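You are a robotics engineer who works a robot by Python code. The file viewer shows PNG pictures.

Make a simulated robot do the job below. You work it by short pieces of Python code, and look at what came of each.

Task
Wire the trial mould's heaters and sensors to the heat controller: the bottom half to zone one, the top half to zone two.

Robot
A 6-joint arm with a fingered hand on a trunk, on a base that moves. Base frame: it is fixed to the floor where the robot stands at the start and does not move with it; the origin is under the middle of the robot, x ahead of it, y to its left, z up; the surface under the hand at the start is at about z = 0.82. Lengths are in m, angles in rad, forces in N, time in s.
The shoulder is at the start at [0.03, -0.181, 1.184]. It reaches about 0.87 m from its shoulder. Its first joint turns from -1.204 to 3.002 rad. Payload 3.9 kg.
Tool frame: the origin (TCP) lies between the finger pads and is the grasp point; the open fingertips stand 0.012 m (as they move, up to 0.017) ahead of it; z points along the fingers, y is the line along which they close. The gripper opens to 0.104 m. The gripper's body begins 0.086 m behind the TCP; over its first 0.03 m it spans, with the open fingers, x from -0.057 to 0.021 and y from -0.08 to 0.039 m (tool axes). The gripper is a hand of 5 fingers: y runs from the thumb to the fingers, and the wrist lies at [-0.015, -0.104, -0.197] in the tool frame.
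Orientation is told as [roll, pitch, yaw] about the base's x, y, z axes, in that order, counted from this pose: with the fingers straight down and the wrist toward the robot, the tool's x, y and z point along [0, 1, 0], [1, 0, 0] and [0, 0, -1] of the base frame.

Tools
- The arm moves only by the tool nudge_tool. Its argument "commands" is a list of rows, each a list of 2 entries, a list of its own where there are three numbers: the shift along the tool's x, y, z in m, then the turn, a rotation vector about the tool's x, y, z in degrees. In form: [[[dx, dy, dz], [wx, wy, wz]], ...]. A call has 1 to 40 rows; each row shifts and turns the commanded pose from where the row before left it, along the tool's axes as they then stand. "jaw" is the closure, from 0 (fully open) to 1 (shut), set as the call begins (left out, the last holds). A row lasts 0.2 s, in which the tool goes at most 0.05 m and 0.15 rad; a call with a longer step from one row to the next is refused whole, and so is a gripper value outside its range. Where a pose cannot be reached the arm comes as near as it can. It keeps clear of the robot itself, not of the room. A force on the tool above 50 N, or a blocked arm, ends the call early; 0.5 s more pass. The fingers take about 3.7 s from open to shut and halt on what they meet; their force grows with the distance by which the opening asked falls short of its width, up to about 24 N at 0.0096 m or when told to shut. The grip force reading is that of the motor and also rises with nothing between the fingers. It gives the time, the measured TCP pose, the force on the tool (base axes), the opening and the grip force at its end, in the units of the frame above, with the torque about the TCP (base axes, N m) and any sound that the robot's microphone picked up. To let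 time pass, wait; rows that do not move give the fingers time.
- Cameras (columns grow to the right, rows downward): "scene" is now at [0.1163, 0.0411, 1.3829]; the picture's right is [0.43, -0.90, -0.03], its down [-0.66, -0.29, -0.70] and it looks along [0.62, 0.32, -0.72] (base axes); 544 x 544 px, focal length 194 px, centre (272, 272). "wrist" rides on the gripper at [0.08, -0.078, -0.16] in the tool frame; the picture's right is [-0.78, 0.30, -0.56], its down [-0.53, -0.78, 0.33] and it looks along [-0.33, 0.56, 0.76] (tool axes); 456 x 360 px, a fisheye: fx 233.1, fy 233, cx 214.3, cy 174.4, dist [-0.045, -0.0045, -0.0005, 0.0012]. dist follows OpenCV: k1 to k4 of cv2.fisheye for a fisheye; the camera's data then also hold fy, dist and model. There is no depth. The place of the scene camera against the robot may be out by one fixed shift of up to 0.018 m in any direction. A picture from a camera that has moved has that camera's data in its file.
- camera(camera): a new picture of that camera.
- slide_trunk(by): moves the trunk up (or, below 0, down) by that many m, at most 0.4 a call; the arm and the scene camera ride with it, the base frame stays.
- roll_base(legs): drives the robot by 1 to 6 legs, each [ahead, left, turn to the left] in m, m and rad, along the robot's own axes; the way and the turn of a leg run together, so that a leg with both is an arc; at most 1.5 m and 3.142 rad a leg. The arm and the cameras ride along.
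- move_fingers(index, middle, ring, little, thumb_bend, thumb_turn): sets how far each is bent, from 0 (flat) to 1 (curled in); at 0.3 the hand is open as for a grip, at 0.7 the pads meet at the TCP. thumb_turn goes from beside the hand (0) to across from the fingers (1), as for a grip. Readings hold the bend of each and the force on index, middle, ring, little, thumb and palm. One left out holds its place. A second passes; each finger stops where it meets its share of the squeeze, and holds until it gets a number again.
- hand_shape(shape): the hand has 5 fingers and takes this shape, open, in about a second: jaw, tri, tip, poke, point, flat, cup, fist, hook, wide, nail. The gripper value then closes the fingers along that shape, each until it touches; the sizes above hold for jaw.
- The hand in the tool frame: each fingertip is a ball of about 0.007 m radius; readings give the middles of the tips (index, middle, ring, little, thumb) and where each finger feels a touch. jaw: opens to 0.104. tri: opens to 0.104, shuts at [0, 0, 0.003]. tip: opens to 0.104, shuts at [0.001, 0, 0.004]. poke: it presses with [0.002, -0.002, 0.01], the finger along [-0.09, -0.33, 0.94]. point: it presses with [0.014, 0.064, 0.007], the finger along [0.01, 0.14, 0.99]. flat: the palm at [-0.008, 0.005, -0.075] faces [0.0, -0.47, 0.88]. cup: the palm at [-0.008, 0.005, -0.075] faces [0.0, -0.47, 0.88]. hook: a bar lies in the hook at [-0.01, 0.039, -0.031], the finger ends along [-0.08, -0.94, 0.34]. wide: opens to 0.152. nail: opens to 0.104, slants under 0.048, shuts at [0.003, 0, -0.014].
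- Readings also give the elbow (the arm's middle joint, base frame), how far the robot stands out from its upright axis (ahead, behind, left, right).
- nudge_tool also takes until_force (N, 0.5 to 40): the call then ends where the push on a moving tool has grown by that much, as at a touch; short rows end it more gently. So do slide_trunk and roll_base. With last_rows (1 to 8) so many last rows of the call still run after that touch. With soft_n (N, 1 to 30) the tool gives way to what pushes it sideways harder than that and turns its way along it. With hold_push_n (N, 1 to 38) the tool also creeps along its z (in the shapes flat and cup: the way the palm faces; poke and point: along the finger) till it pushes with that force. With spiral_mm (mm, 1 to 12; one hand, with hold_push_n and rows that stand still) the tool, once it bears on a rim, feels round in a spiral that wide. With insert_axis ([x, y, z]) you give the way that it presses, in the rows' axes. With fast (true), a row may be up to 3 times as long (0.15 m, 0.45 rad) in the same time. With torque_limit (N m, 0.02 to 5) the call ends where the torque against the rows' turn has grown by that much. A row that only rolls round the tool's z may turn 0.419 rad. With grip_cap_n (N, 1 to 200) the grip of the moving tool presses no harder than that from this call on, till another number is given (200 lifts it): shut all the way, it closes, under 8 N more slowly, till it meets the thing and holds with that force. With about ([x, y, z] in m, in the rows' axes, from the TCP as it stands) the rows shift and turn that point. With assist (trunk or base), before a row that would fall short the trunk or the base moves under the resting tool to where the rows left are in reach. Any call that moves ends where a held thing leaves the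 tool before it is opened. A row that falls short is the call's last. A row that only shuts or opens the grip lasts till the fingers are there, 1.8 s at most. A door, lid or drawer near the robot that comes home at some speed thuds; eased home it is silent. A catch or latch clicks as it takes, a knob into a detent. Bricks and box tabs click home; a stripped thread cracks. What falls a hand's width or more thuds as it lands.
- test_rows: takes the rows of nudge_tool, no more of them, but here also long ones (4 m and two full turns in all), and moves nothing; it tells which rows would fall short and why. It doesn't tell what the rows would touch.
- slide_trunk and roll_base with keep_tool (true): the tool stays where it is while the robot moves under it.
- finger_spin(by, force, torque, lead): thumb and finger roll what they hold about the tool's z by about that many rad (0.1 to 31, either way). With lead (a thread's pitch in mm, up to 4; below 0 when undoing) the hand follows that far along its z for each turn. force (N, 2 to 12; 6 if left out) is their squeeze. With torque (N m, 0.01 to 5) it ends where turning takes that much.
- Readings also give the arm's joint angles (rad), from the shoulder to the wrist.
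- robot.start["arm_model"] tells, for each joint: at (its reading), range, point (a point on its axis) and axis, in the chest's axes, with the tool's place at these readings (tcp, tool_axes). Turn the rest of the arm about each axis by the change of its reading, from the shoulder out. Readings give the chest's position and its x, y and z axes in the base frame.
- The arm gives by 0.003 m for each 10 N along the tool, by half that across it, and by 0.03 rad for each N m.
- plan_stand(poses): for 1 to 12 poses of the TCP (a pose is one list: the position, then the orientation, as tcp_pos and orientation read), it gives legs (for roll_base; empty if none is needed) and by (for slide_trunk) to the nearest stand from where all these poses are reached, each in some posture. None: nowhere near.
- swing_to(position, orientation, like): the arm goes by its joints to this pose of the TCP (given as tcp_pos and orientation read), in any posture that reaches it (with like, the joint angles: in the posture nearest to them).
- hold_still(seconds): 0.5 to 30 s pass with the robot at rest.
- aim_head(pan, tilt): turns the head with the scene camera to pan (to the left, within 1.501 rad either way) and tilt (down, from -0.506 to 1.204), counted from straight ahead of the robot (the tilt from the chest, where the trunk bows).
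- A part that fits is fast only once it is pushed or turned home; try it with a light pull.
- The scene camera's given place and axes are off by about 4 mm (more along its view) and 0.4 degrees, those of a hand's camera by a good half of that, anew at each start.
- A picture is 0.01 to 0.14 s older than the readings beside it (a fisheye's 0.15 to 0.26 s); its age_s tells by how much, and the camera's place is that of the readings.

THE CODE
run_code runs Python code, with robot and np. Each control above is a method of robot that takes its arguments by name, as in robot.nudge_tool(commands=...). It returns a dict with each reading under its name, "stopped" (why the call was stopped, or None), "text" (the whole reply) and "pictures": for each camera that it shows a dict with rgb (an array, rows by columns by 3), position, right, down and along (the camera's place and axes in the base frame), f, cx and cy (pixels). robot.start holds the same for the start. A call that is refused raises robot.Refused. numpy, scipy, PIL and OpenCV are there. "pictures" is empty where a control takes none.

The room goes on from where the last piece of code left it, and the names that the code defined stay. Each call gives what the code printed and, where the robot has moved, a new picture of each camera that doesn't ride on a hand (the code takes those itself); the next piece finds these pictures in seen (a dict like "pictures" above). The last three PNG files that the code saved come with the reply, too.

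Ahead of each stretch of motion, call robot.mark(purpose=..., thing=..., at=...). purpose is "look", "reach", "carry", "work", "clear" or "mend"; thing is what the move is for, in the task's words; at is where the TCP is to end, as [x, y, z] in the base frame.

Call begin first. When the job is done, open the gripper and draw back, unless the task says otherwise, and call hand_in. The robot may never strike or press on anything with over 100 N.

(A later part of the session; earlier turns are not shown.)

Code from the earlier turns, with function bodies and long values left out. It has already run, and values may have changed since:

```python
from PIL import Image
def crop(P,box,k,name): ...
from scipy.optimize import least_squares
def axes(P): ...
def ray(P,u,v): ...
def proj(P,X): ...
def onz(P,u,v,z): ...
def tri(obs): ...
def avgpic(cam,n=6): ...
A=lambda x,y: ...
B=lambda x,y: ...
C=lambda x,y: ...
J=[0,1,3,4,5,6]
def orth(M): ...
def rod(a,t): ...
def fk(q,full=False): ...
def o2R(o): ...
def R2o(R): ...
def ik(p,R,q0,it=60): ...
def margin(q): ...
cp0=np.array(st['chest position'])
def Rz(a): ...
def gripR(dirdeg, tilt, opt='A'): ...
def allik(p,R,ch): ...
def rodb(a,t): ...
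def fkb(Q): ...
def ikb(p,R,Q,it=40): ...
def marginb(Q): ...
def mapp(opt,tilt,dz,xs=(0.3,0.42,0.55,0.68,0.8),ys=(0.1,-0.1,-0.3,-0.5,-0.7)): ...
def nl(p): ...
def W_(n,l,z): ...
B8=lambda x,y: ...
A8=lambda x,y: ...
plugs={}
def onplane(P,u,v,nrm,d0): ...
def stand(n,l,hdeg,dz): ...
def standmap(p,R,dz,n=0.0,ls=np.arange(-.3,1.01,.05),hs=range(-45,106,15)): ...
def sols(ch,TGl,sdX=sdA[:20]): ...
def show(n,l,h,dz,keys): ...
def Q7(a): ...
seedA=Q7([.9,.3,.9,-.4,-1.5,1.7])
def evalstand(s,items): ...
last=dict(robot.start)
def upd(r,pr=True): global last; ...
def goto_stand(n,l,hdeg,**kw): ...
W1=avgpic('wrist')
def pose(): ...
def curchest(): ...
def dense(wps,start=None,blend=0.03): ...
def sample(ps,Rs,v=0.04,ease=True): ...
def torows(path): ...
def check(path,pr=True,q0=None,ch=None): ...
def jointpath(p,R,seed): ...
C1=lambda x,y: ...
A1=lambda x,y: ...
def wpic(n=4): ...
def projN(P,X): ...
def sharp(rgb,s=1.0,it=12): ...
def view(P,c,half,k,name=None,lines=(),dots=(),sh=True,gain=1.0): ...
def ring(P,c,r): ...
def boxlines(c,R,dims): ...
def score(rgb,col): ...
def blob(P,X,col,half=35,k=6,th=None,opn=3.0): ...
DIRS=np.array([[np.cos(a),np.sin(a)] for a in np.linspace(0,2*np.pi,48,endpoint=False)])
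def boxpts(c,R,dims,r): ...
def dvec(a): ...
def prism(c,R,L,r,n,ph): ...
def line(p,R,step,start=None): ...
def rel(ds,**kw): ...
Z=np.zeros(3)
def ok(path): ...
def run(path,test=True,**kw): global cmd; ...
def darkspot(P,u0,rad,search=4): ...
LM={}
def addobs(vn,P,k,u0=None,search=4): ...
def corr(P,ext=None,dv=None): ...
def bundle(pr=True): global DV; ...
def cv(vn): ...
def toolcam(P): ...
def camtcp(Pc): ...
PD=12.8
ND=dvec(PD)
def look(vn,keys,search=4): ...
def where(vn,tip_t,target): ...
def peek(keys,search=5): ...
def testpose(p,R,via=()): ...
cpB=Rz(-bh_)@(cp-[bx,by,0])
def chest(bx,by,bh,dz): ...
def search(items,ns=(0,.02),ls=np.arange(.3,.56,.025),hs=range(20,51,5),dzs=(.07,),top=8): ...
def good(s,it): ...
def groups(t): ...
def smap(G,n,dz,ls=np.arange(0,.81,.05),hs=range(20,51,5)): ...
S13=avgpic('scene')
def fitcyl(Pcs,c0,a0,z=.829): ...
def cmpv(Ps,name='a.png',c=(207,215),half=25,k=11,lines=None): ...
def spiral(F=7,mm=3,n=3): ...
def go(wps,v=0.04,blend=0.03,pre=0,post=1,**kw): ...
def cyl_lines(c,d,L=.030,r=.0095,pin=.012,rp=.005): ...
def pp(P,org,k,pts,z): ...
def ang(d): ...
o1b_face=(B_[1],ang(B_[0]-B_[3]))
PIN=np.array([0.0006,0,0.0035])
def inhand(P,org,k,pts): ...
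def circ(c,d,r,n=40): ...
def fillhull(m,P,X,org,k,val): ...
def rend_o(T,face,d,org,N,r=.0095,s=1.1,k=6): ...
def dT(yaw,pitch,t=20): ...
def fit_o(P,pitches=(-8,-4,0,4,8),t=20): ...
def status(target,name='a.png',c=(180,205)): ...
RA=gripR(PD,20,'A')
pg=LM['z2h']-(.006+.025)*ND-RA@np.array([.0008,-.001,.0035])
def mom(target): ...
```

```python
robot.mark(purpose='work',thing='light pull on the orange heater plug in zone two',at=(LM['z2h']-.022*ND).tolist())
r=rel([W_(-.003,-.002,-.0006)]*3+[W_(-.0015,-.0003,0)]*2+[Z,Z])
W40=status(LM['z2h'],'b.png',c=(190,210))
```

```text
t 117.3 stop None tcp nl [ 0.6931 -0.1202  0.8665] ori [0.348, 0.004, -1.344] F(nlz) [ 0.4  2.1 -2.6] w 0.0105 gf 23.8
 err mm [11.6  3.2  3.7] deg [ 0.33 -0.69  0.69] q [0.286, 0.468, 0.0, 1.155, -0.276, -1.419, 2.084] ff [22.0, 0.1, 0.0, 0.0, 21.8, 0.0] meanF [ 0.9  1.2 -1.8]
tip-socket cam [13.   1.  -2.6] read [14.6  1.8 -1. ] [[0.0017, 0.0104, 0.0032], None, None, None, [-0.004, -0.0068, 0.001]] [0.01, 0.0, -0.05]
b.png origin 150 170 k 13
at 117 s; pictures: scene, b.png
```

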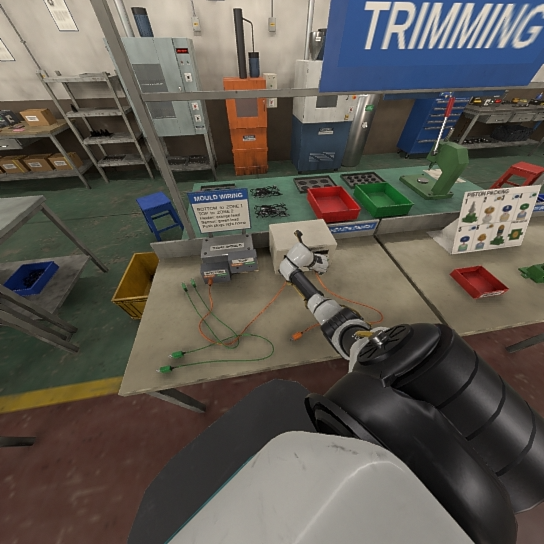

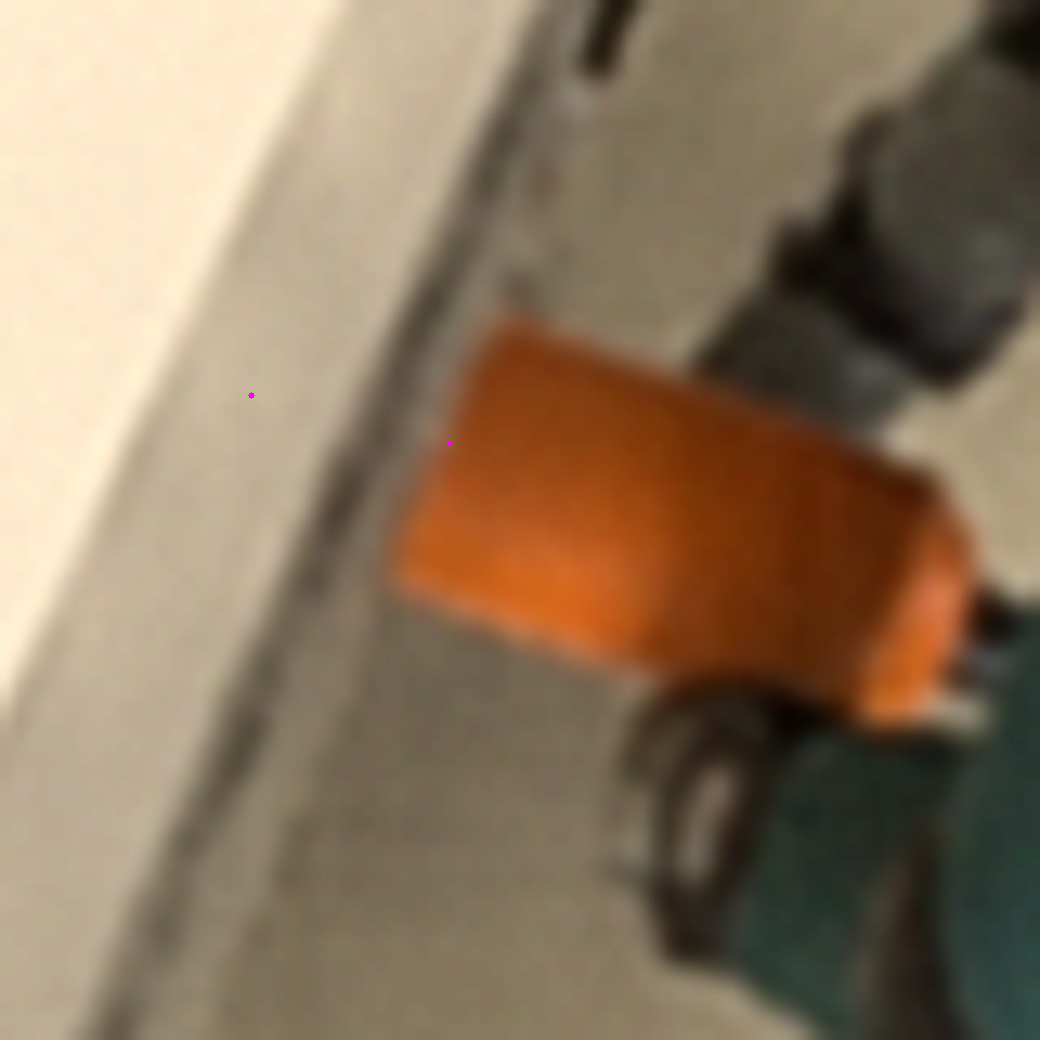

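```python
r=rel([W_(-.002,0,-.0005),Z,Z])
assert nl(np.array(r['mean force']))[0]>2.5
W41=status(LM['z2h'],'c.png',c=(190,210))
p,R=pose()
robot.mark(purpose='clear',thing='orange heater plug in zone two',at=(p-.03*ND+[0,0,.035]).tolist())
rel([.002*ND,Z],jaw=0.68)
face,a=o1b_face; Rg=gripR(a,20,'A'); pg=face-.023*dvec(a)-Rg@PIN
robot.mark(purpose='reach',thing='other plug of the second orange heater lead',at=pg.tolist())
go([(p-.025*ND+[0,0,.035],R),(W_(.55,-.055,.89),gripR(55,20)),(pg+W_(.01,0,.035),Rg)],blend=.04)
W42=look('W42',['th','ts1','ts2','z1s1','z1s2'],2.5); crop(W42,(0,0,456,360),2.5,'a.png')
view(cv('W42'),face,45,11,'b.png',cyl_lines(face-.015*dvec(a),dvec(a),pin=.014),gain=1.3);
```

```text
t 118.0 stop None tcp nl [ 0.6925 -0.1206  0.8666] ori [0.353, 0.003, -1.341] F(nlz) [ 6.6  1.5 -1.6] w 0.0104 gf 23.7
 err mm [ 1.4 -0.4  0.6] deg [-0.06 -0.29  0.17] q [0.278, 0.471, 0.0, 1.168, -0.274, -1.421, 2.086] ff [22.2, 0.1, 0.0, 0.0, 22.1, 0.1] meanF [ 5.4  1.5 -0.9]
tip-socket cam [12.9  2.3 -1.8] read [14.   1.5 -0.7] [[0.0012, 0.0098, 0.0039], None, None, None, [-0.0031, -0.0079, 0.001]] [-0.02, 0.04, 0.0]
c.png origin 150 170 k 13
t 119.7 stop None tcp nl [ 0.6894 -0.1193  0.8671] ori [0.351, 0.001, -1.343] F(nlz) [-0.5  0.3 -0.3] w 0.0348 gf 0.0
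 err mm [-5.1  1.3  0.5] deg [-0.11  0.12 -0.11] q [0.279, 0.469, 0.0, 1.162, -0.274, -1.421, 2.084] ff [0.0, 0.0, 0.0, 0.0, 0.1, 0.0] 
rows 18 worst e 0.0002 margin 0.24 maxdq 0.20 end q [-0.91  0.99  2.11  0.26 -0.35  1.04]
t 124.3 stop None tcp nl [0.4216 0.0234 0.8666] ori [0.353, -0.002, 0.613] F(nlz) [-0.5  0.6  0.5] w 0.0348 gf 0.1
 err mm [ 1.8 -0.8 -0.5] deg [ 0.25 -0.02 -0.16] q [-0.913, 0.993, 0.0, 2.105, 0.244, -0.342, 1.061] ff [0.0, 0.1, 0.1, 0.0, 0.0, 0.0] 
   W42 th [234.9  19.6] d [-0.3  0.6] q0.67
   W42 ts1 [257.1  31.3] d [-0.4  0.5] q0.29
   W42 ts2 [262.1  34.2] d [-0.3  0.5] q0.29
   W42 z1s1 [343.3 118.9] d [-0.4  0.1] q0.38
   W42 z1s2 [348.  123.2] d [-0.3  0.1] q0.37
rms px 0.06 max 0.20 ew [1.7094 2.8092 1.5417 1.5576 2.2895 3.3818] sd [0.31 0.32 0.24 0.47 0.34 0.36] es [-0.1182 -1.5464  6.1952 -0.0805 -5.6738 -1.7121]
b.png origin 122 180 k 11
at 124 s; pictures: scene, c.png, a.png, b.png
```

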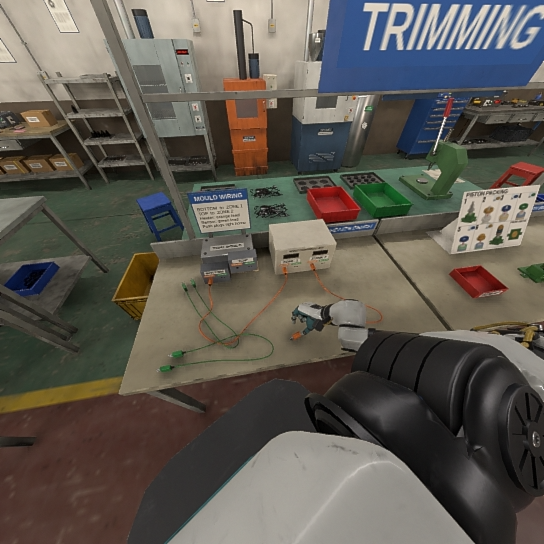

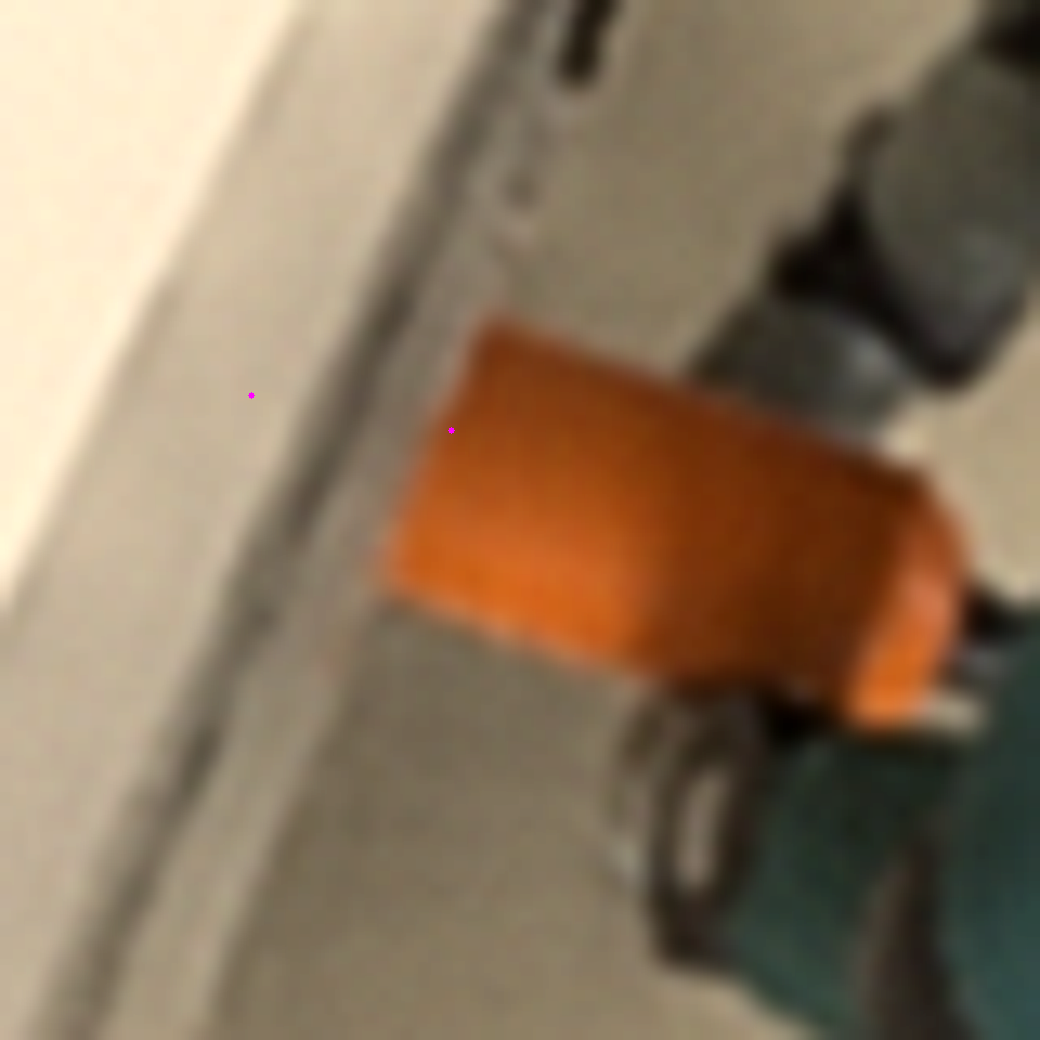

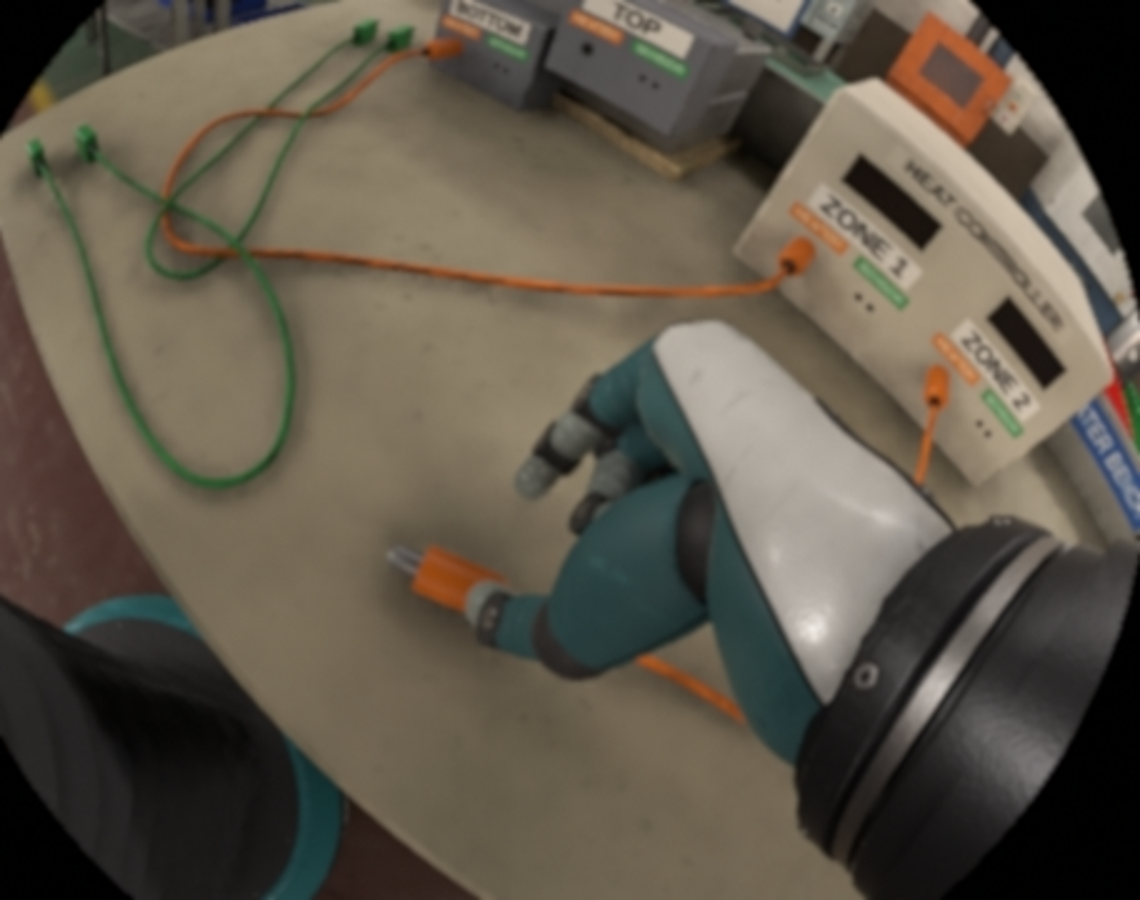

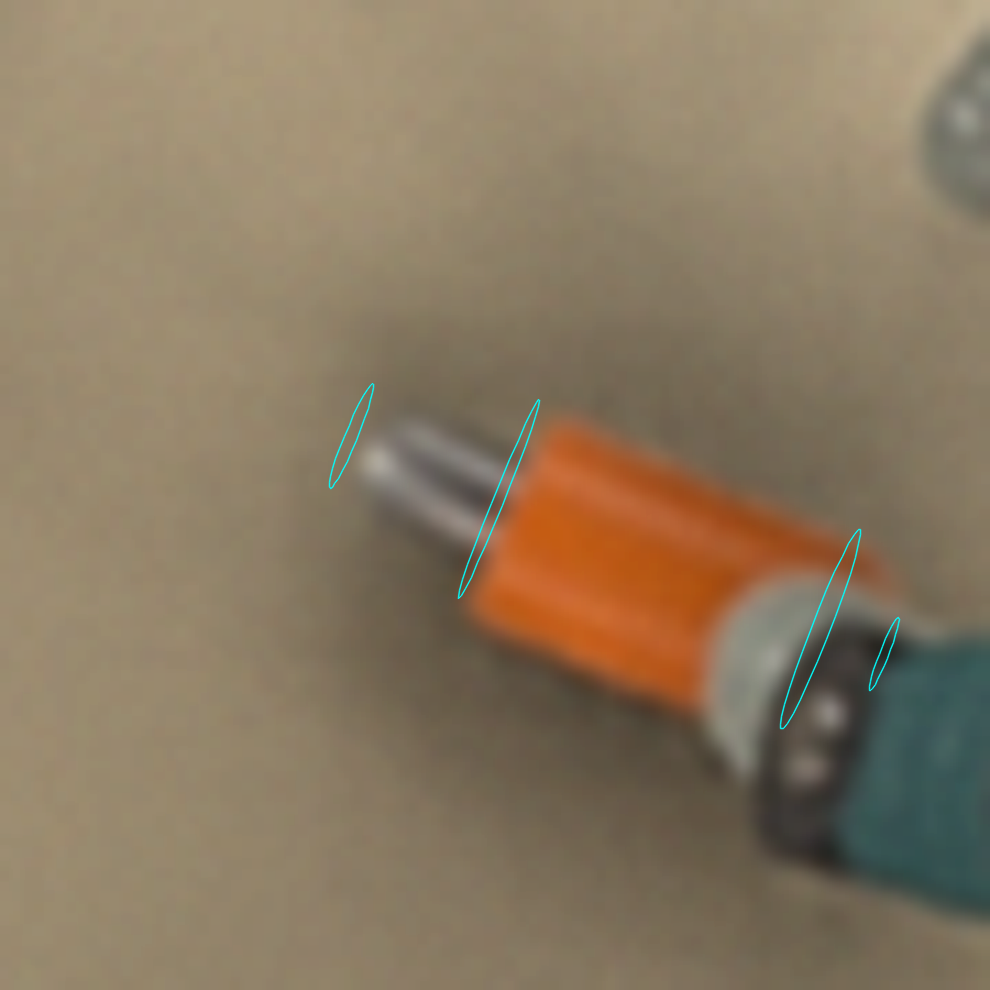

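```python
A_=pp(cv('W42'),(122,180),11,[(358,457),(510,518),(563,415),(865,537)],.829); print(ang(A_[0]-A_[1]),ang(A_[2]-A_[3]))
face=A_[1]; a=ang(A_[2]-A_[3]); PIN=np.array([.0008,-.001,.0035]); Rg=gripR(a,20,'A'); pg=face-.023*dvec(a)-Rg@PIN+[0,0,.0006]
go([(pg+[0,0,.018],Rg),(pg,Rg)],v=.013,blend=.015,post=2)
W43=look('W43',['th','ts1','ts2','z1s1','z1s2'],2.5); p,R=camtcp(cv('W43')); e=(p+pose()[0])/2-pg; print('cam err',nl(p-pg)*1000,nl(e)*1000)
assert np.abs(e).max()<.004
r=rel([-e,Z,Z,Z],jaw=1.0); print(last['touch'],last['fingertips'])
W44=wpic(); view(corr(W44),(195,220),50,10,'a.png',cyl_lines(face-.015*dvec(a),dvec(a),pin=.014),gain=1.2); fit_o(W44,(0,))
socks=dict(z1s=(LM['z1s1']+LM['z1s2'])/2,z2s=(LM['z2s1']+LM['z2s2'])/2,bs=(LM['bs1']+LM['bs2'])/2,th=LM['th'],ts=(LM['ts1']+LM['ts2'])/2)
RA=gripR(PD,20,'A')
bx,by,bh_=last['robot x, y, heading']; cp,cR=curchest(); cpC=Rz(-bh_)@(cp-[bx,by,0]); print(cpC,cp0+(cpB-cp0)*.15/.07)
def chest(bx,by,bh,dz):
    c=np.array([np.interp(dz,[0,.07,.15],[cp0[i],cpB[i],cpC[i]]) for i in range(3)]); pitch=np.interp(dz,[0,.07,.15],[.076,.027,.001])
    return np.array([bx,by,0])+Rz(bh)@c, Rz(bh)@rod([0,1,0],pitch)
it=[(plugs[k][0]+[0,0,hh],gripR(plugs[k][1],20),seedA) for k in ('g2a','g2b') for hh in (0,)]+[(socks[k]-d*ND,RA,seedA) for k in ('th','bs','z1s') for d in (.0,.085)]
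o=search(it,ns=(.03,.045,.06),ls=np.arange(.34,.52,.02),hs=range(34,50,2),dzs=(.15,),top=6)
print(np.round(evalstand(o[0][1],it)[0][:,J],2))
```

```text
126.69316457527273 125.34043930380182
rows 7 worst e 0.0002 margin 0.26 maxdq 0.12 end q [-0.8   0.79  2.06  0.5  -0.44  0.64]
t 125.7 stop None tcp nl [0.4111 0.022  0.832 ] ori [0.346, 0.001, 0.61] F(nlz) [0.1 0.3 1. ] w 0.0348 gf 0.1
 err mm [ 0.8 -0.5 -0.6] deg [-0.18 -0.01 -0.39] q [-0.82, 0.799, 0.0, 2.066, 0.464, -0.426, 0.677] ff [0.1, 0.0, 0.0, 0.0, 0.9, 0.1] meanF [-0.   0.   1.3]
   W43 th [243.4   3.7] d [-0.2  0.4] q0.73
   W43 ts1 [266.3  15.1] d [-0.3  0.4] q0.30
   W43 ts2 [271.5  17.9] d [-0.3  0.3] q0.31
   W43 z1s1 [354.7 103.5] d [-0.2 -0. ] q0.42
   W43 z1s2 [359.5 107.9] d [-0.2 -0.1] q0.41
rms px 0.06 max 0.21 ew [1.6866 2.9721 1.5761 2.1579 2.2276 3.5151] sd [0.3  0.31 0.23 0.45 0.33 0.35] es [-0.1014 -1.5249  6.3265 -0.0782 -5.7013 -1.7963]
cam err [ 1.1782  0.5418 -0.5799] [ 1.0018  0.0283 -0.5976]
t 127.0 stop None tcp nl [0.4083 0.0231 0.8317] ori [0.346, 0.001, 0.61] F(nlz) [-0.   0.8  0.6] w 0.0159 gf 14.4
 err mm [-1.8  1.1 -0.9] deg [0. 0. 0.] q [-0.822, 0.796, 0.0, 2.07, 0.459, -0.428, 0.681] ff [12.5, 0.1, 0.1, 0.0, 12.5, 0.1] meanF [-0.4 -0.1  0.8]
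[[0.0012, 0.0072, 0.0036], None, None, None, [-0.0003, -0.01, 0.0014]] [[0.0001, 0.0115, 0.0038], [-0.0079, -0.004, -0.0483], [-0.0249, -0.0066, -0.0568], [-0.0359, -0.0085, -0.0631], [0.0004, -0.0156, 0.0026]]
a.png origin 145 170 k 10
0 [ 0.022  -0.0029  0.1472  0.0097] 2.060
[-0.0302 -0.0025  1.3378] [-0.0342 -0.0033  1.337 ]
1.52 (0.06, 0.46, 40, 0.15) m 0.30 sv 0.054 eb 0.15
1.48 (0.045, 0.44, 42, 0.15) m 0.30 sv 0.052 eb 0.21
1.46 (0.045, 0.42, 42, 0.15) m 0.29 sv 0.055 eb 0.19
1.45 (0.06, 0.44, 40, 0.15) m 0.29 sv 0.062 eb 0.15
1.44 (0.06, 0.46, 38, 0.15) m 0.29 sv 0.051 eb 0.14
1.41 (0.06, 0.46, 42, 0.15) m 0.28 sv 0.056 eb 0.17
[[ 0.55 -0.09  0.77 -0.82 -1.14  2.01]
 [ 0.55 -0.02  0.77 -0.75 -1.11  1.97]
 [ 0.42  0.31  1.16 -0.43 -1.54  2.04]
 [ 0.15  0.3   1.56 -0.42 -1.7   2.06]
 [ 0.52  0.15  0.88 -0.6  -1.41  2.19]
 [ 0.23  0.1   1.32 -0.62 -1.57  2.14]
 [ 0.33  0.73  0.73 -0.03 -1.02  1.94]
 [-0.23  0.9   1.31  0.19 -1.17  2.25]]
at 127 s; pictures: scene, a.png
```

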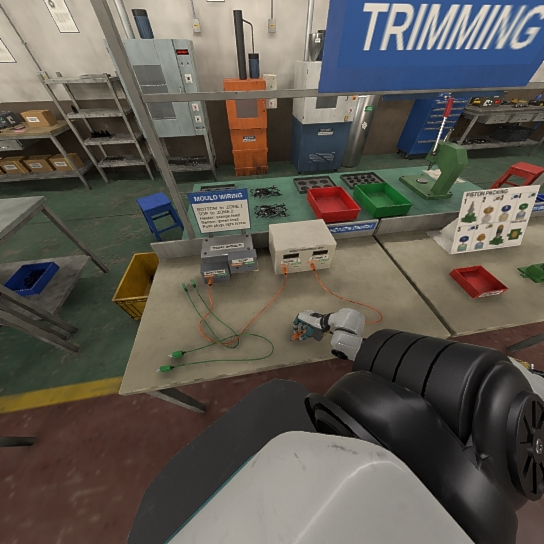

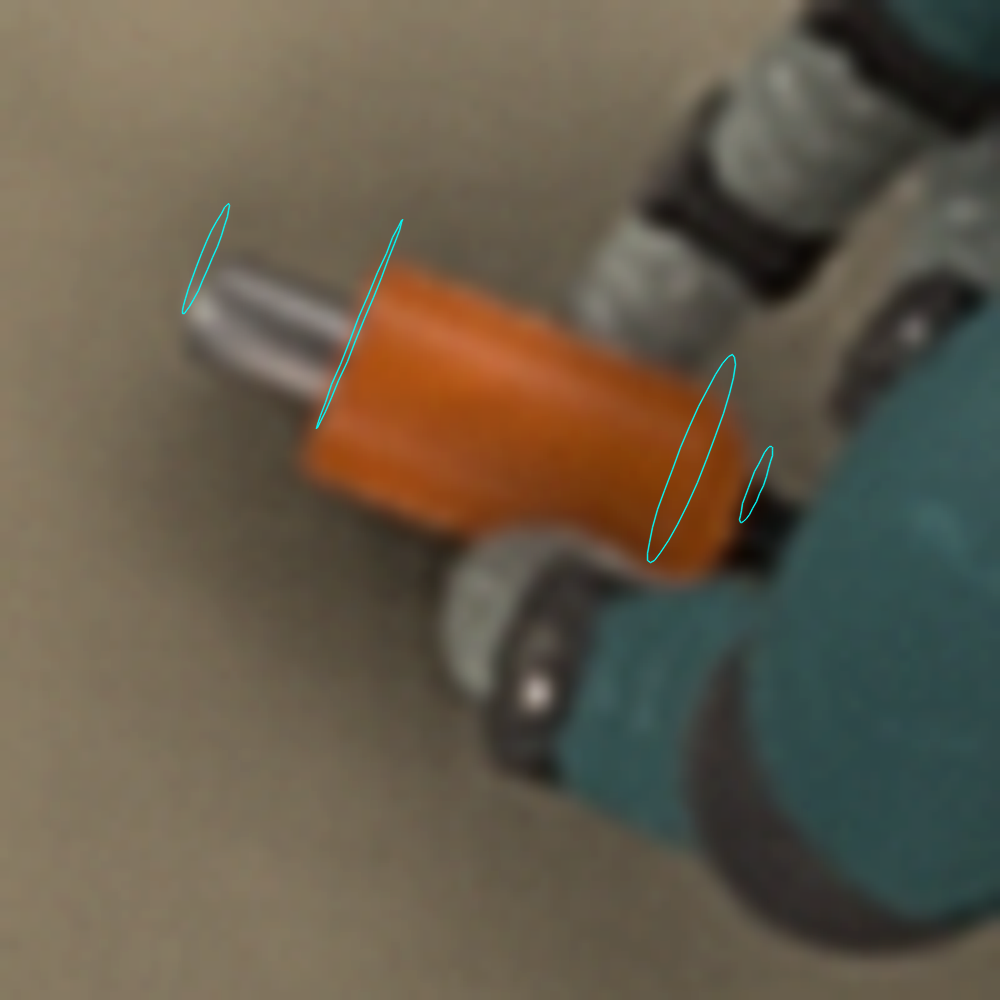

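```python
robot.mark(purpose='carry',thing='orange heater plug to the mould top half',at=(LM['th']-.022*ND+[0,0,.003]).tolist())
p,R=pose()
go([(p+W_(.005,0,.03),R),(W_(.57,-.015,.905),gripR(35,20))],v=.035,post=0)
r=goto_stand(.048,.43,41.1)
go([(LM['th']-.078*ND+[0,0,.003],RA)],v=.03,post=2)
W45=look('W45',['th','ts1','ts2','bs1','bs2'],3)
crop(W45,(0,0,456,360),2.5,'a.png'); view(W45,(195,220),50,10,'b.png',gain=1.2); print(last['touch']); F=fit_o(W45)
```

```text
rows 14 worst e 0.0002 margin 0.27 maxdq 0.28 end q [-0.1   0.32  1.86 -0.38 -1.55  1.82]
t 130.6 stop None tcp nl [ 0.5706 -0.0137  0.9062] ori [0.346, 0.002, -0.955] F(nlz) [ 0.4 -1.2  0.3] w 0.0165 gf 11.0
 err mm [0.6 1.3 1.2] deg [0.04 0.21 0.28] q [-0.112, 0.323, 0.0, 1.88, -0.375, -1.56, 1.819] ff [9.4, 0.0, 0.0, 0.1, 9.3, 0.0] 
t 132.9 stop None tcp nl [0.5801 0.2266 0.9057] ori [0.347, -0.002, -0.953] F(nlz) [ 0.1 -0.  -0.3] w 0.0165 gf 10.9
stand [0.0487 0.4319 0.    ] 40.96648235185386
rows 8 worst e 0.0001 margin 0.30 maxdq 0.10 end q [ 0.22  0.27  1.49 -0.47 -1.7   2.05]
t 135.3 stop None tcp nl [0.6391 0.2208 0.9067] ori [0.343, -0.001, -1.35] F(nlz) [-0.1  0.1 -0.3] w 0.0165 gf 10.7
 err mm [-0.5 -1.  -0.6] deg [-0.05  0.35 -0.15] q [0.213, 0.265, 0.0, 1.506, -0.468, -1.717, 2.049] ff [9.4, 0.0, 0.1, 0.1, 9.4, 0.0] meanF [-0.1  0.1  0.1]
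   W45 th [123.4 179.4] d [0.6 2.4] q0.37
  miss W45 ts1 [148.689  136.0294] 0.1198347107438017
   W45 ts2 [153.9 130.3] d [0.2 1.8] q0.12
   W45 bs1 [ 97.5 267.9] d [2.5 2. ] q0.14
  miss W45 bs2 [ 99.2169 256.3081] 0.09170305676855912
rms px 0.07 max 0.37 ew [1.3885 2.1357 1.7634 0.6677 1.7579 3.1532] sd [0.27 0.27 0.23 0.43 0.33 0.34] es [-0.2574 -1.1276  6.3186 -0.2219 -5.9647 -2.5326]
b.png origin 145 170 k 10
[[0.0017, 0.0085, 0.0039], None, None, None, [0.0011, -0.0103, 0.0022]]
-8 [ 0.0216 -0.0013  2.9058  0.0098] 2.927
-4 [ 0.022  -0.0015  1.6185  0.0097] 2.518
0 [ 0.0224 -0.0016  0.2548  0.0096] 2.243
4 [ 0.0229 -0.0019 -0.4036  0.0096] 2.389
8 [ 0.0232 -0.0024 -0.8401  0.0095] 3.309
at 135 s; pictures: scene, a.png, b.png
```

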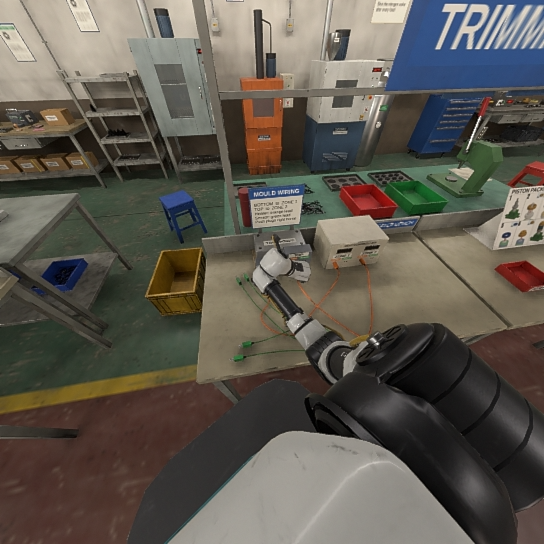

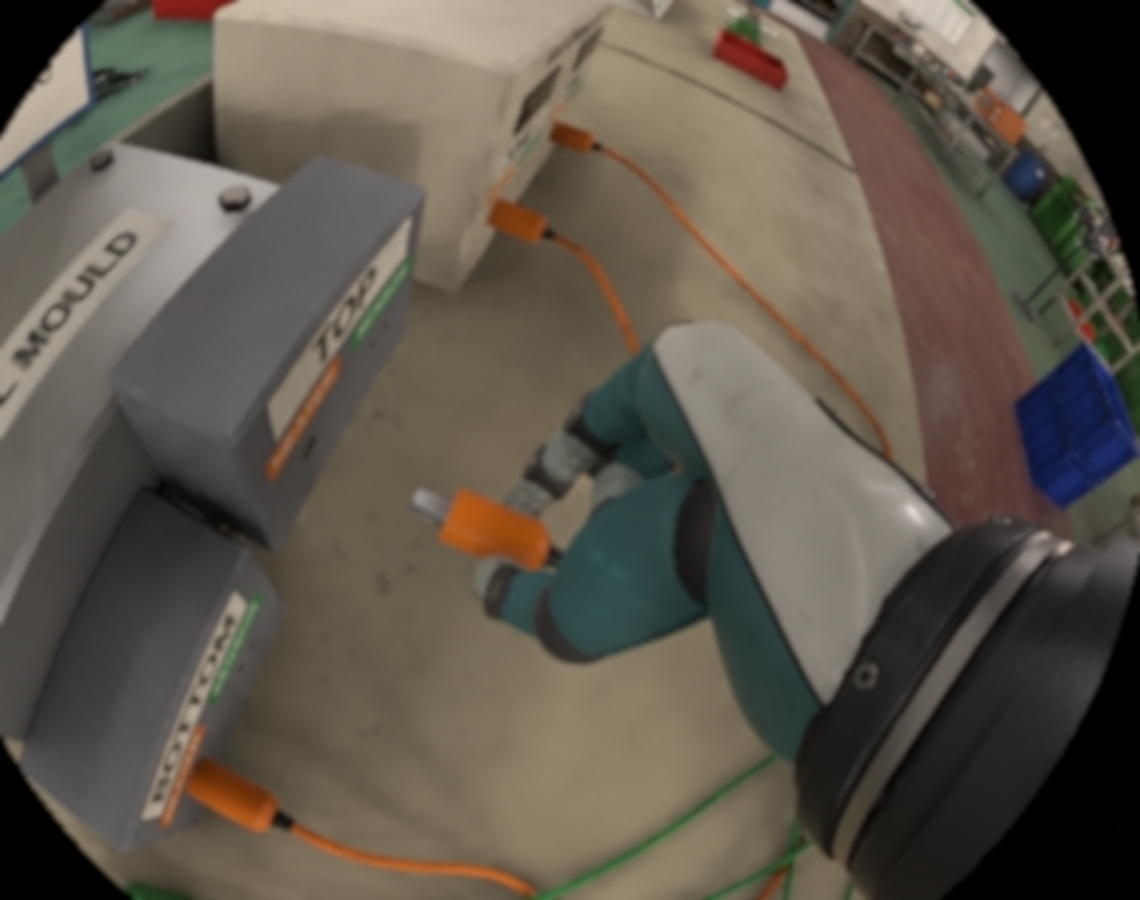

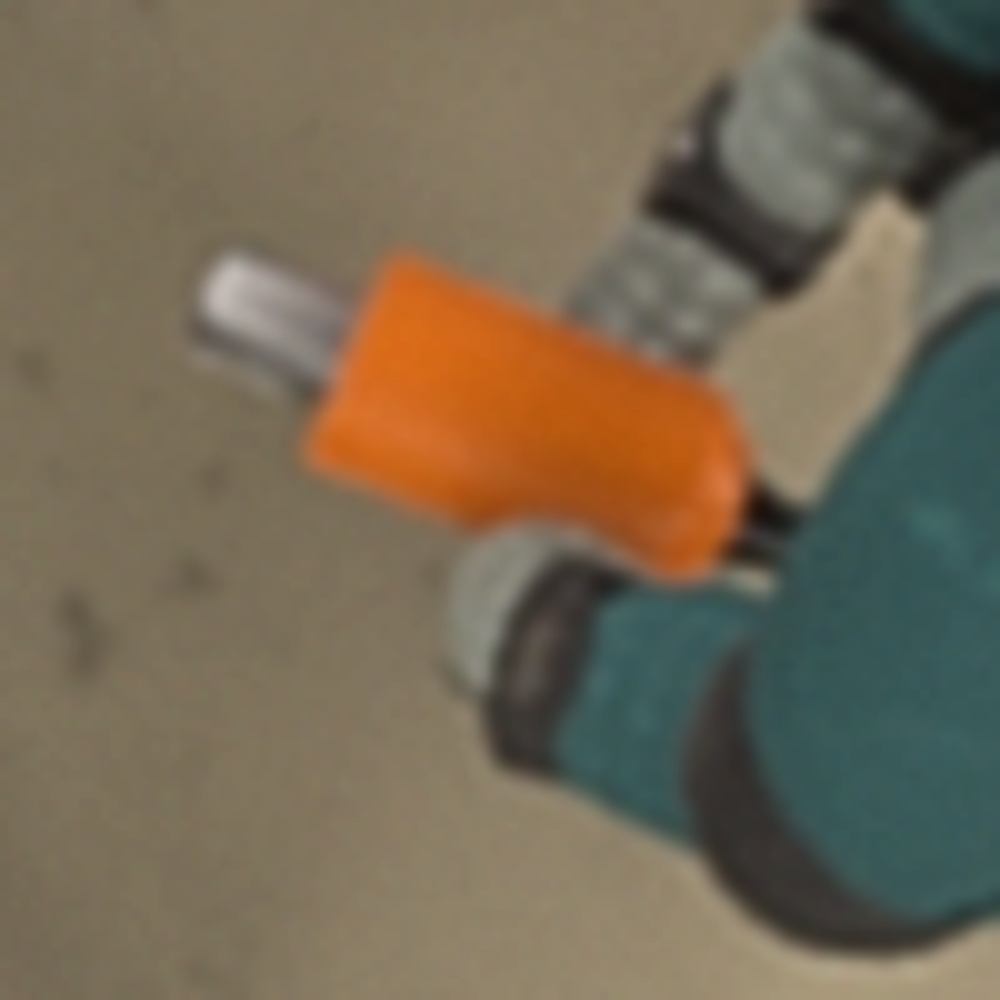

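```python
d=dT(0.1,1); tip_t=np.array([.001,-.0017,.0035])+.0355*d
def approach(vn,target,short,Rn,v=.012):
    pc,Rc=camtcp(cv(vn)); p,R=pose(); off=(p-pc)*.7
    go([(target-short*ND-Rn@tip_t+off,Rn)],v=v,post=2)
approach('W45',LM['th'],.007,gripR(PD,19.3,'A'))
def status(target,name='a.png',c=(180,205),gain=1.5):
    P=wpic(); Pc=corr(P); p,R=camtcp(Pc); print('tip-socket cam',np.round(nl(p+R@tip_t-target)*1000,1),'read',np.round(nl(pose()[0]+pose()[1]@tip_t-target)*1000,1),last['touch'],last['ft_torque'])
    view(Pc,c,40,13,name,dots=[p+R@tip_t,target,target-.007*ND],gain=gain); return P
W46=status(LM['th'],gain=2)
```

```text
rows 7 worst e 0.0001 margin 0.29 maxdq 0.05 end q [ 0.32  0.28  1.34 -0.46 -1.66  2.04]
t 136.7 stop None tcp nl [0.6723 0.221  0.9083] ori [0.343, 0.0, -1.35] F(nlz) [ 0.2  0.1 -0.2] w 0.0165 gf 10.9
 err mm [-0.6  1.5  1.4] deg [-0.   -0.35 -0.15] q [0.312, 0.279, 0.0, 1.365, -0.459, -1.663, 2.044] ff [9.4, 0.0, 0.0, 0.0, 9.3, 0.1] meanF [ 0.4  0.1 -0.6]
tip-socket cam [-9.  -0.7  1.1] read [-7.6  0.7  2.1] [[0.0008, 0.0096, 0.004], None, None, None, [0.0006, -0.0104, 0.0023]] [-0.01, -0.03, -0.03]
a.png origin 140 165 k 13
at 137 s; pictures: scene, a.png
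```

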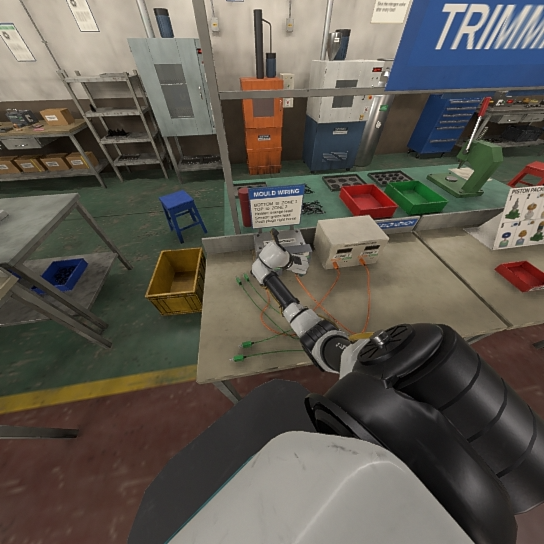

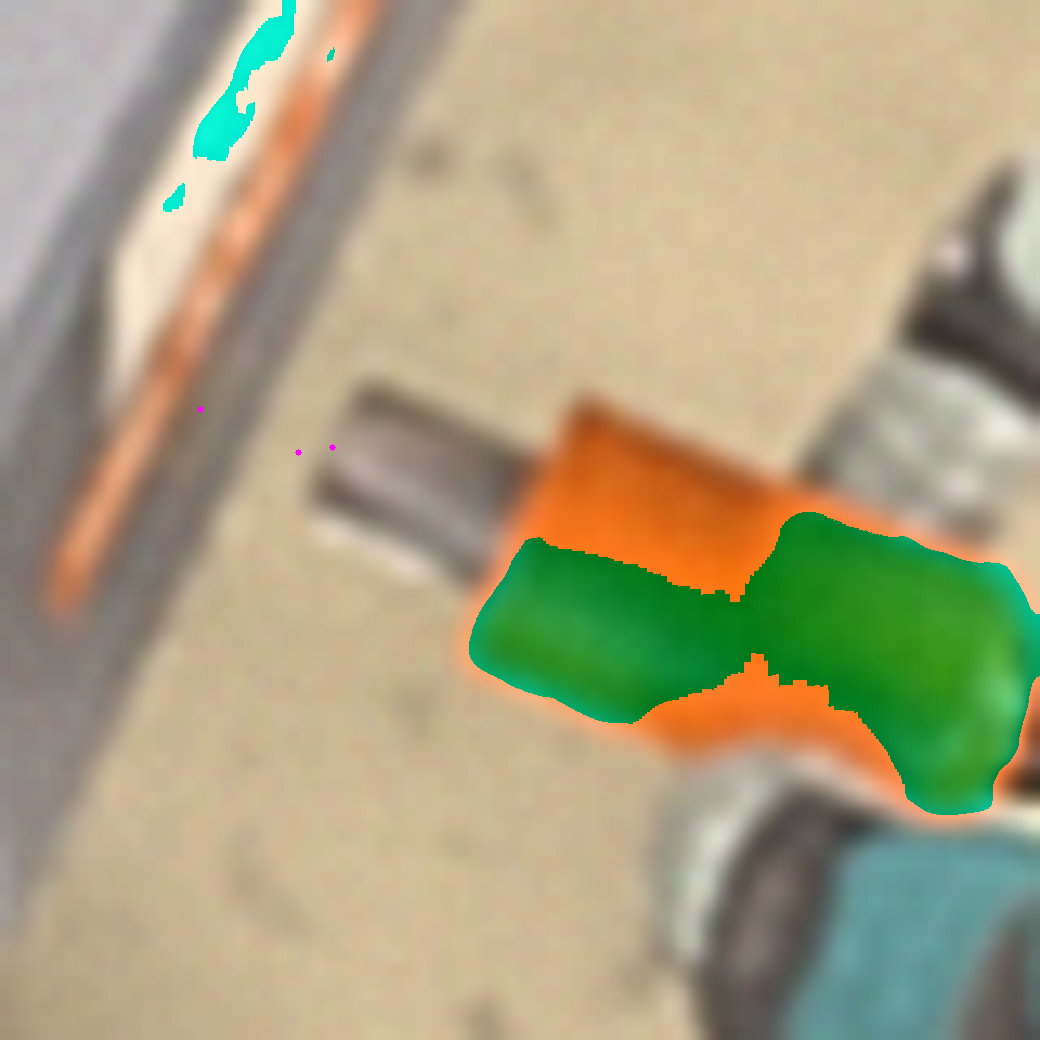

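```python
robot.mark(purpose='work',thing='push the orange heater plug into the mould top half',at=(LM['th']-.018*ND+[0,0,.003]).tolist())
r=rel([W_(.002,.001,-.0014)]+[.002*ND]*10+[Z],until_force=5)
W47=status(LM['th'],gain=1.8)
```

```text
t 139.3 stop stopped in row 10: the force on the tool changed by as much as was asked; the commanded pose now lies on the row's line, as far along as the tool got tcp nl [0.6878 0.2208 0.905 ] ori [0.34, 0.0, -1.349] F(nlz) [-0.2  0.6 -0.5] w 0.0141 gf 22.4
 err mm [-6.5 -0.9 -1.9] deg [0.   0.17 0.06] q [0.363, 0.281, 0.0, 1.286, -0.461, -1.632, 2.044] ff [20.3, 0.0, 0.0, 0.0, 21.1, 0.0] 
 !! stopped in row 10: the force on the tool changed by as much as was asked; the commanded pose now lies on the row's line, as far along as the tool got
tip-socket cam [ 8.8  0.4 -1.1] read [ 7.9  0.6 -1.3] [[-0.001, 0.0095, 0.0041], None, None, None, [0.0009, -0.0086, 0.0019]] [0.02, 0.05, 0.04]
a.png origin 140 165 k 13
at 139 s; pictures: scene, a.png
```

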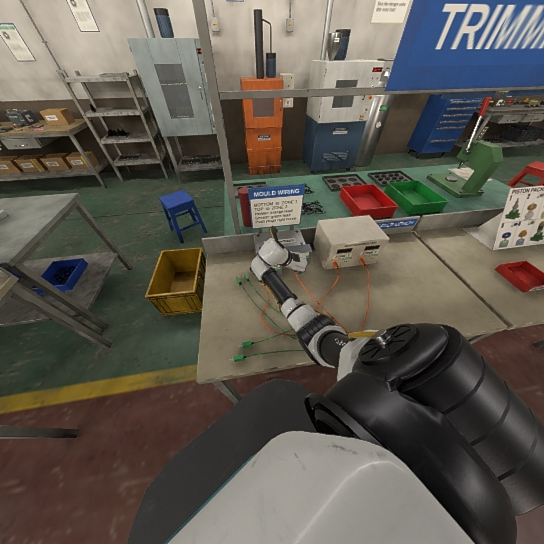

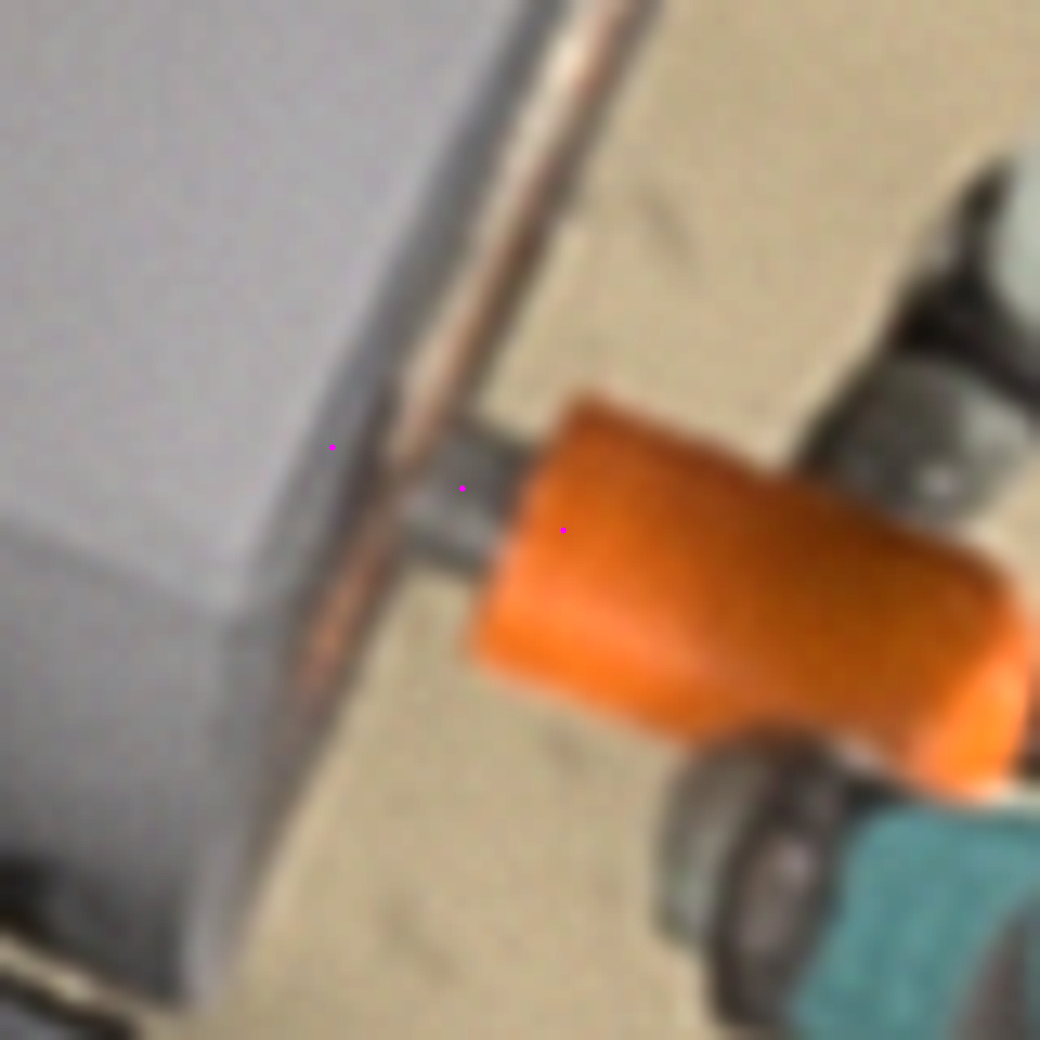

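```python
r=rel([W_(.002,.0012,.0007)]*2+[W_(.002,.0007,.0001)]*4+[W_(.002,.0005,0)]*3+[Z,Z],until_force=30)
mom(LM['th']); W48=status(LM['th'],c=(190,210),gain=1.8)
```

```text
t 141.8 stop None tcp nl [0.6966 0.2238 0.908 ] ori [0.33, -0.007, -1.359] F(nlz) [-15.3  -5.1  -0.8] w 0.0126 gf 24.3
 err mm [-9.2 -3.8  1.2] deg [-0.39  0.58 -0.57] q [0.421, 0.271, 0.0, 1.203, -0.475, -1.62, 2.042] ff [24.2, 0.1, 0.1, 0.1, 19.1, 0.1] meanF [-15.2  -5.1  -0.7]
 !! heard: snap
  M about pin (n,l,z) [ 0.02 -0.06  0.03] lever -0.025
tip-socket cam [16.3  1.9 -1. ] read [16.7  3.1  1.3] [[-0.0003, 0.0115, 0.0043], None, None, None, [-0.0013, -0.0071, 0.0014]] [-0.01, 0.02, -0.14]
a.png origin 150 170 k 13
at 142 s; pictures: scene, a.png
```

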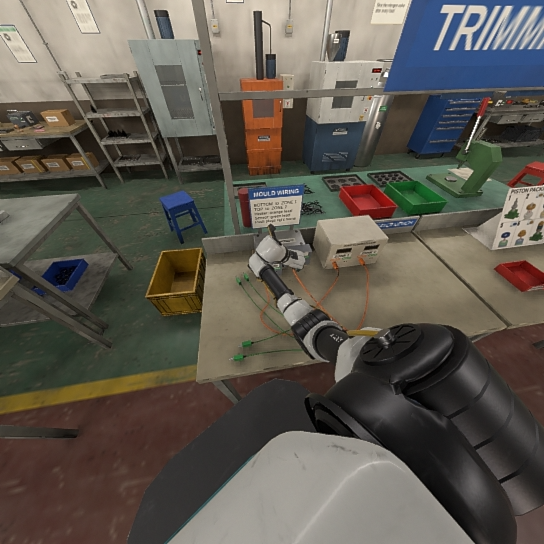

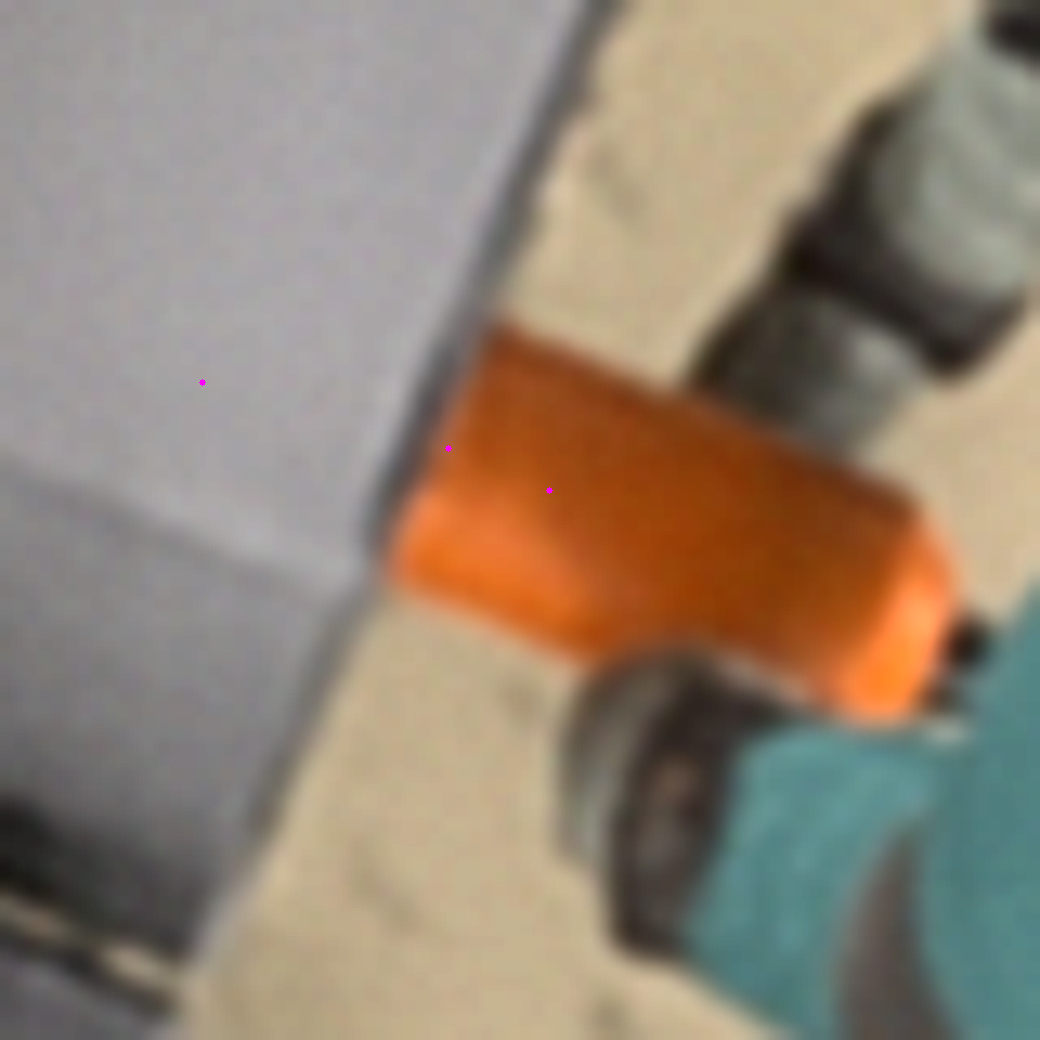

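```python
r=rel([W_(-.003,-.0018,-.0004)]*3+[W_(-.0016,-.0002,0)]*2+[Z,Z])
W49=status(LM['th'],c=(190,210),gain=1.8)
def fitbox(Pws,c0,a0,z=None,dims=(.032,.022,.014)):
    cts=[blob(P,c0,'g',opn=max(1,0.007*P['f']/np.linalg.norm(c0-P['position'])),th=15) for P,w in Pws]
    def res(x):
        out=[]
        for (P,w),ct in zip(Pws,cts):
            e=(projN(P,boxpts(np.r_[x[:2],.82+x[5]/2],Rz(x[2]),x[3:6],.0015))@DIRS.T).max(0)-(ct@DIRS.T).max(0)
            e=e-DIRS@(DIRS.T@e)/24*.7
            out.append(w*e)
        return np.concatenate(out)
    f=least_squares(res,[*c0[:2],np.radians(a0),*dims],x_scale=[.001,.001,.05,.001,.001,.001],diff_step=1e-4,loss='soft_l1',f_scale=.3); x=f.x
    print('fit',x,np.degrees(x[2]),'rms %.2f'%np.sqrt(np.mean(f.fun**2))); return np.r_[x[:2],.82+x[5]/2],np.degrees(x[2]),x[3:6]
g2a=fitbox([(cv('W7'),1),(cv('W8'),1),(cv('W42'),.7),(corr(S13),.4),(corr(W1),.5)],*plugs['g2a'])
g2b=fitbox([(cv('W23'),.7),(cv('W42'),.7),(corr(S13),.4),(corr(W1),.5)],*plugs['g2b'])
L=boxlines(g2a[0],Rz(np.radians(g2a[1])),g2a[2])+boxlines(g2b[0],Rz(np.radians(g2b[1])),g2b[2])
Image.fromarray(np.hstack([view(cv(v),(g2a[0]+g2b[0])/2,30,10,None,L,gain=1.3) for v in ('W7','W8')])).save('b.png')
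view(corr(S13),(plugs['g1a'][0]+plugs['g1b'][0])/2,18,25,'c.png',gain=1.3);
```

```text
t 143.5 stop None tcp nl [0.6939 0.2205 0.9081] ori [0.342, 0.001, -1.342] F(nlz) [2.5 0.9 1.1] w 0.0142 gf 24.6
 err mm [9.6 2.5 1.3] deg [ 0.45 -0.69  0.98] q [0.384, 0.281, 0.0, 1.258, -0.459, -1.62, 2.04] ff [21.9, 0.1, 0.0, 0.0, 22.8, 0.0] meanF [0.9 1.4 1. ]
tip-socket cam [12.7  0.9 -0.7] read [14.   0.5  1.9] [[0.0001, 0.0095, 0.0045], None, None, None, [0.0009, -0.01, 0.0024]] [0.0, 0.02, 0.11]
a.png origin 150 170 k 13
fit [ 0.5807  0.6212  0.6657  0.0243 -0.0051  0.0225] 38.14263919710008 rms 0.69
fit [0.6071 0.5907 0.7288 0.0281 0.012  0.0195] 41.758868433990365 rms 0.25
c.png origin 206 319 k 25
at 144 s; pictures: scene, a.png, b.png, c.png
```

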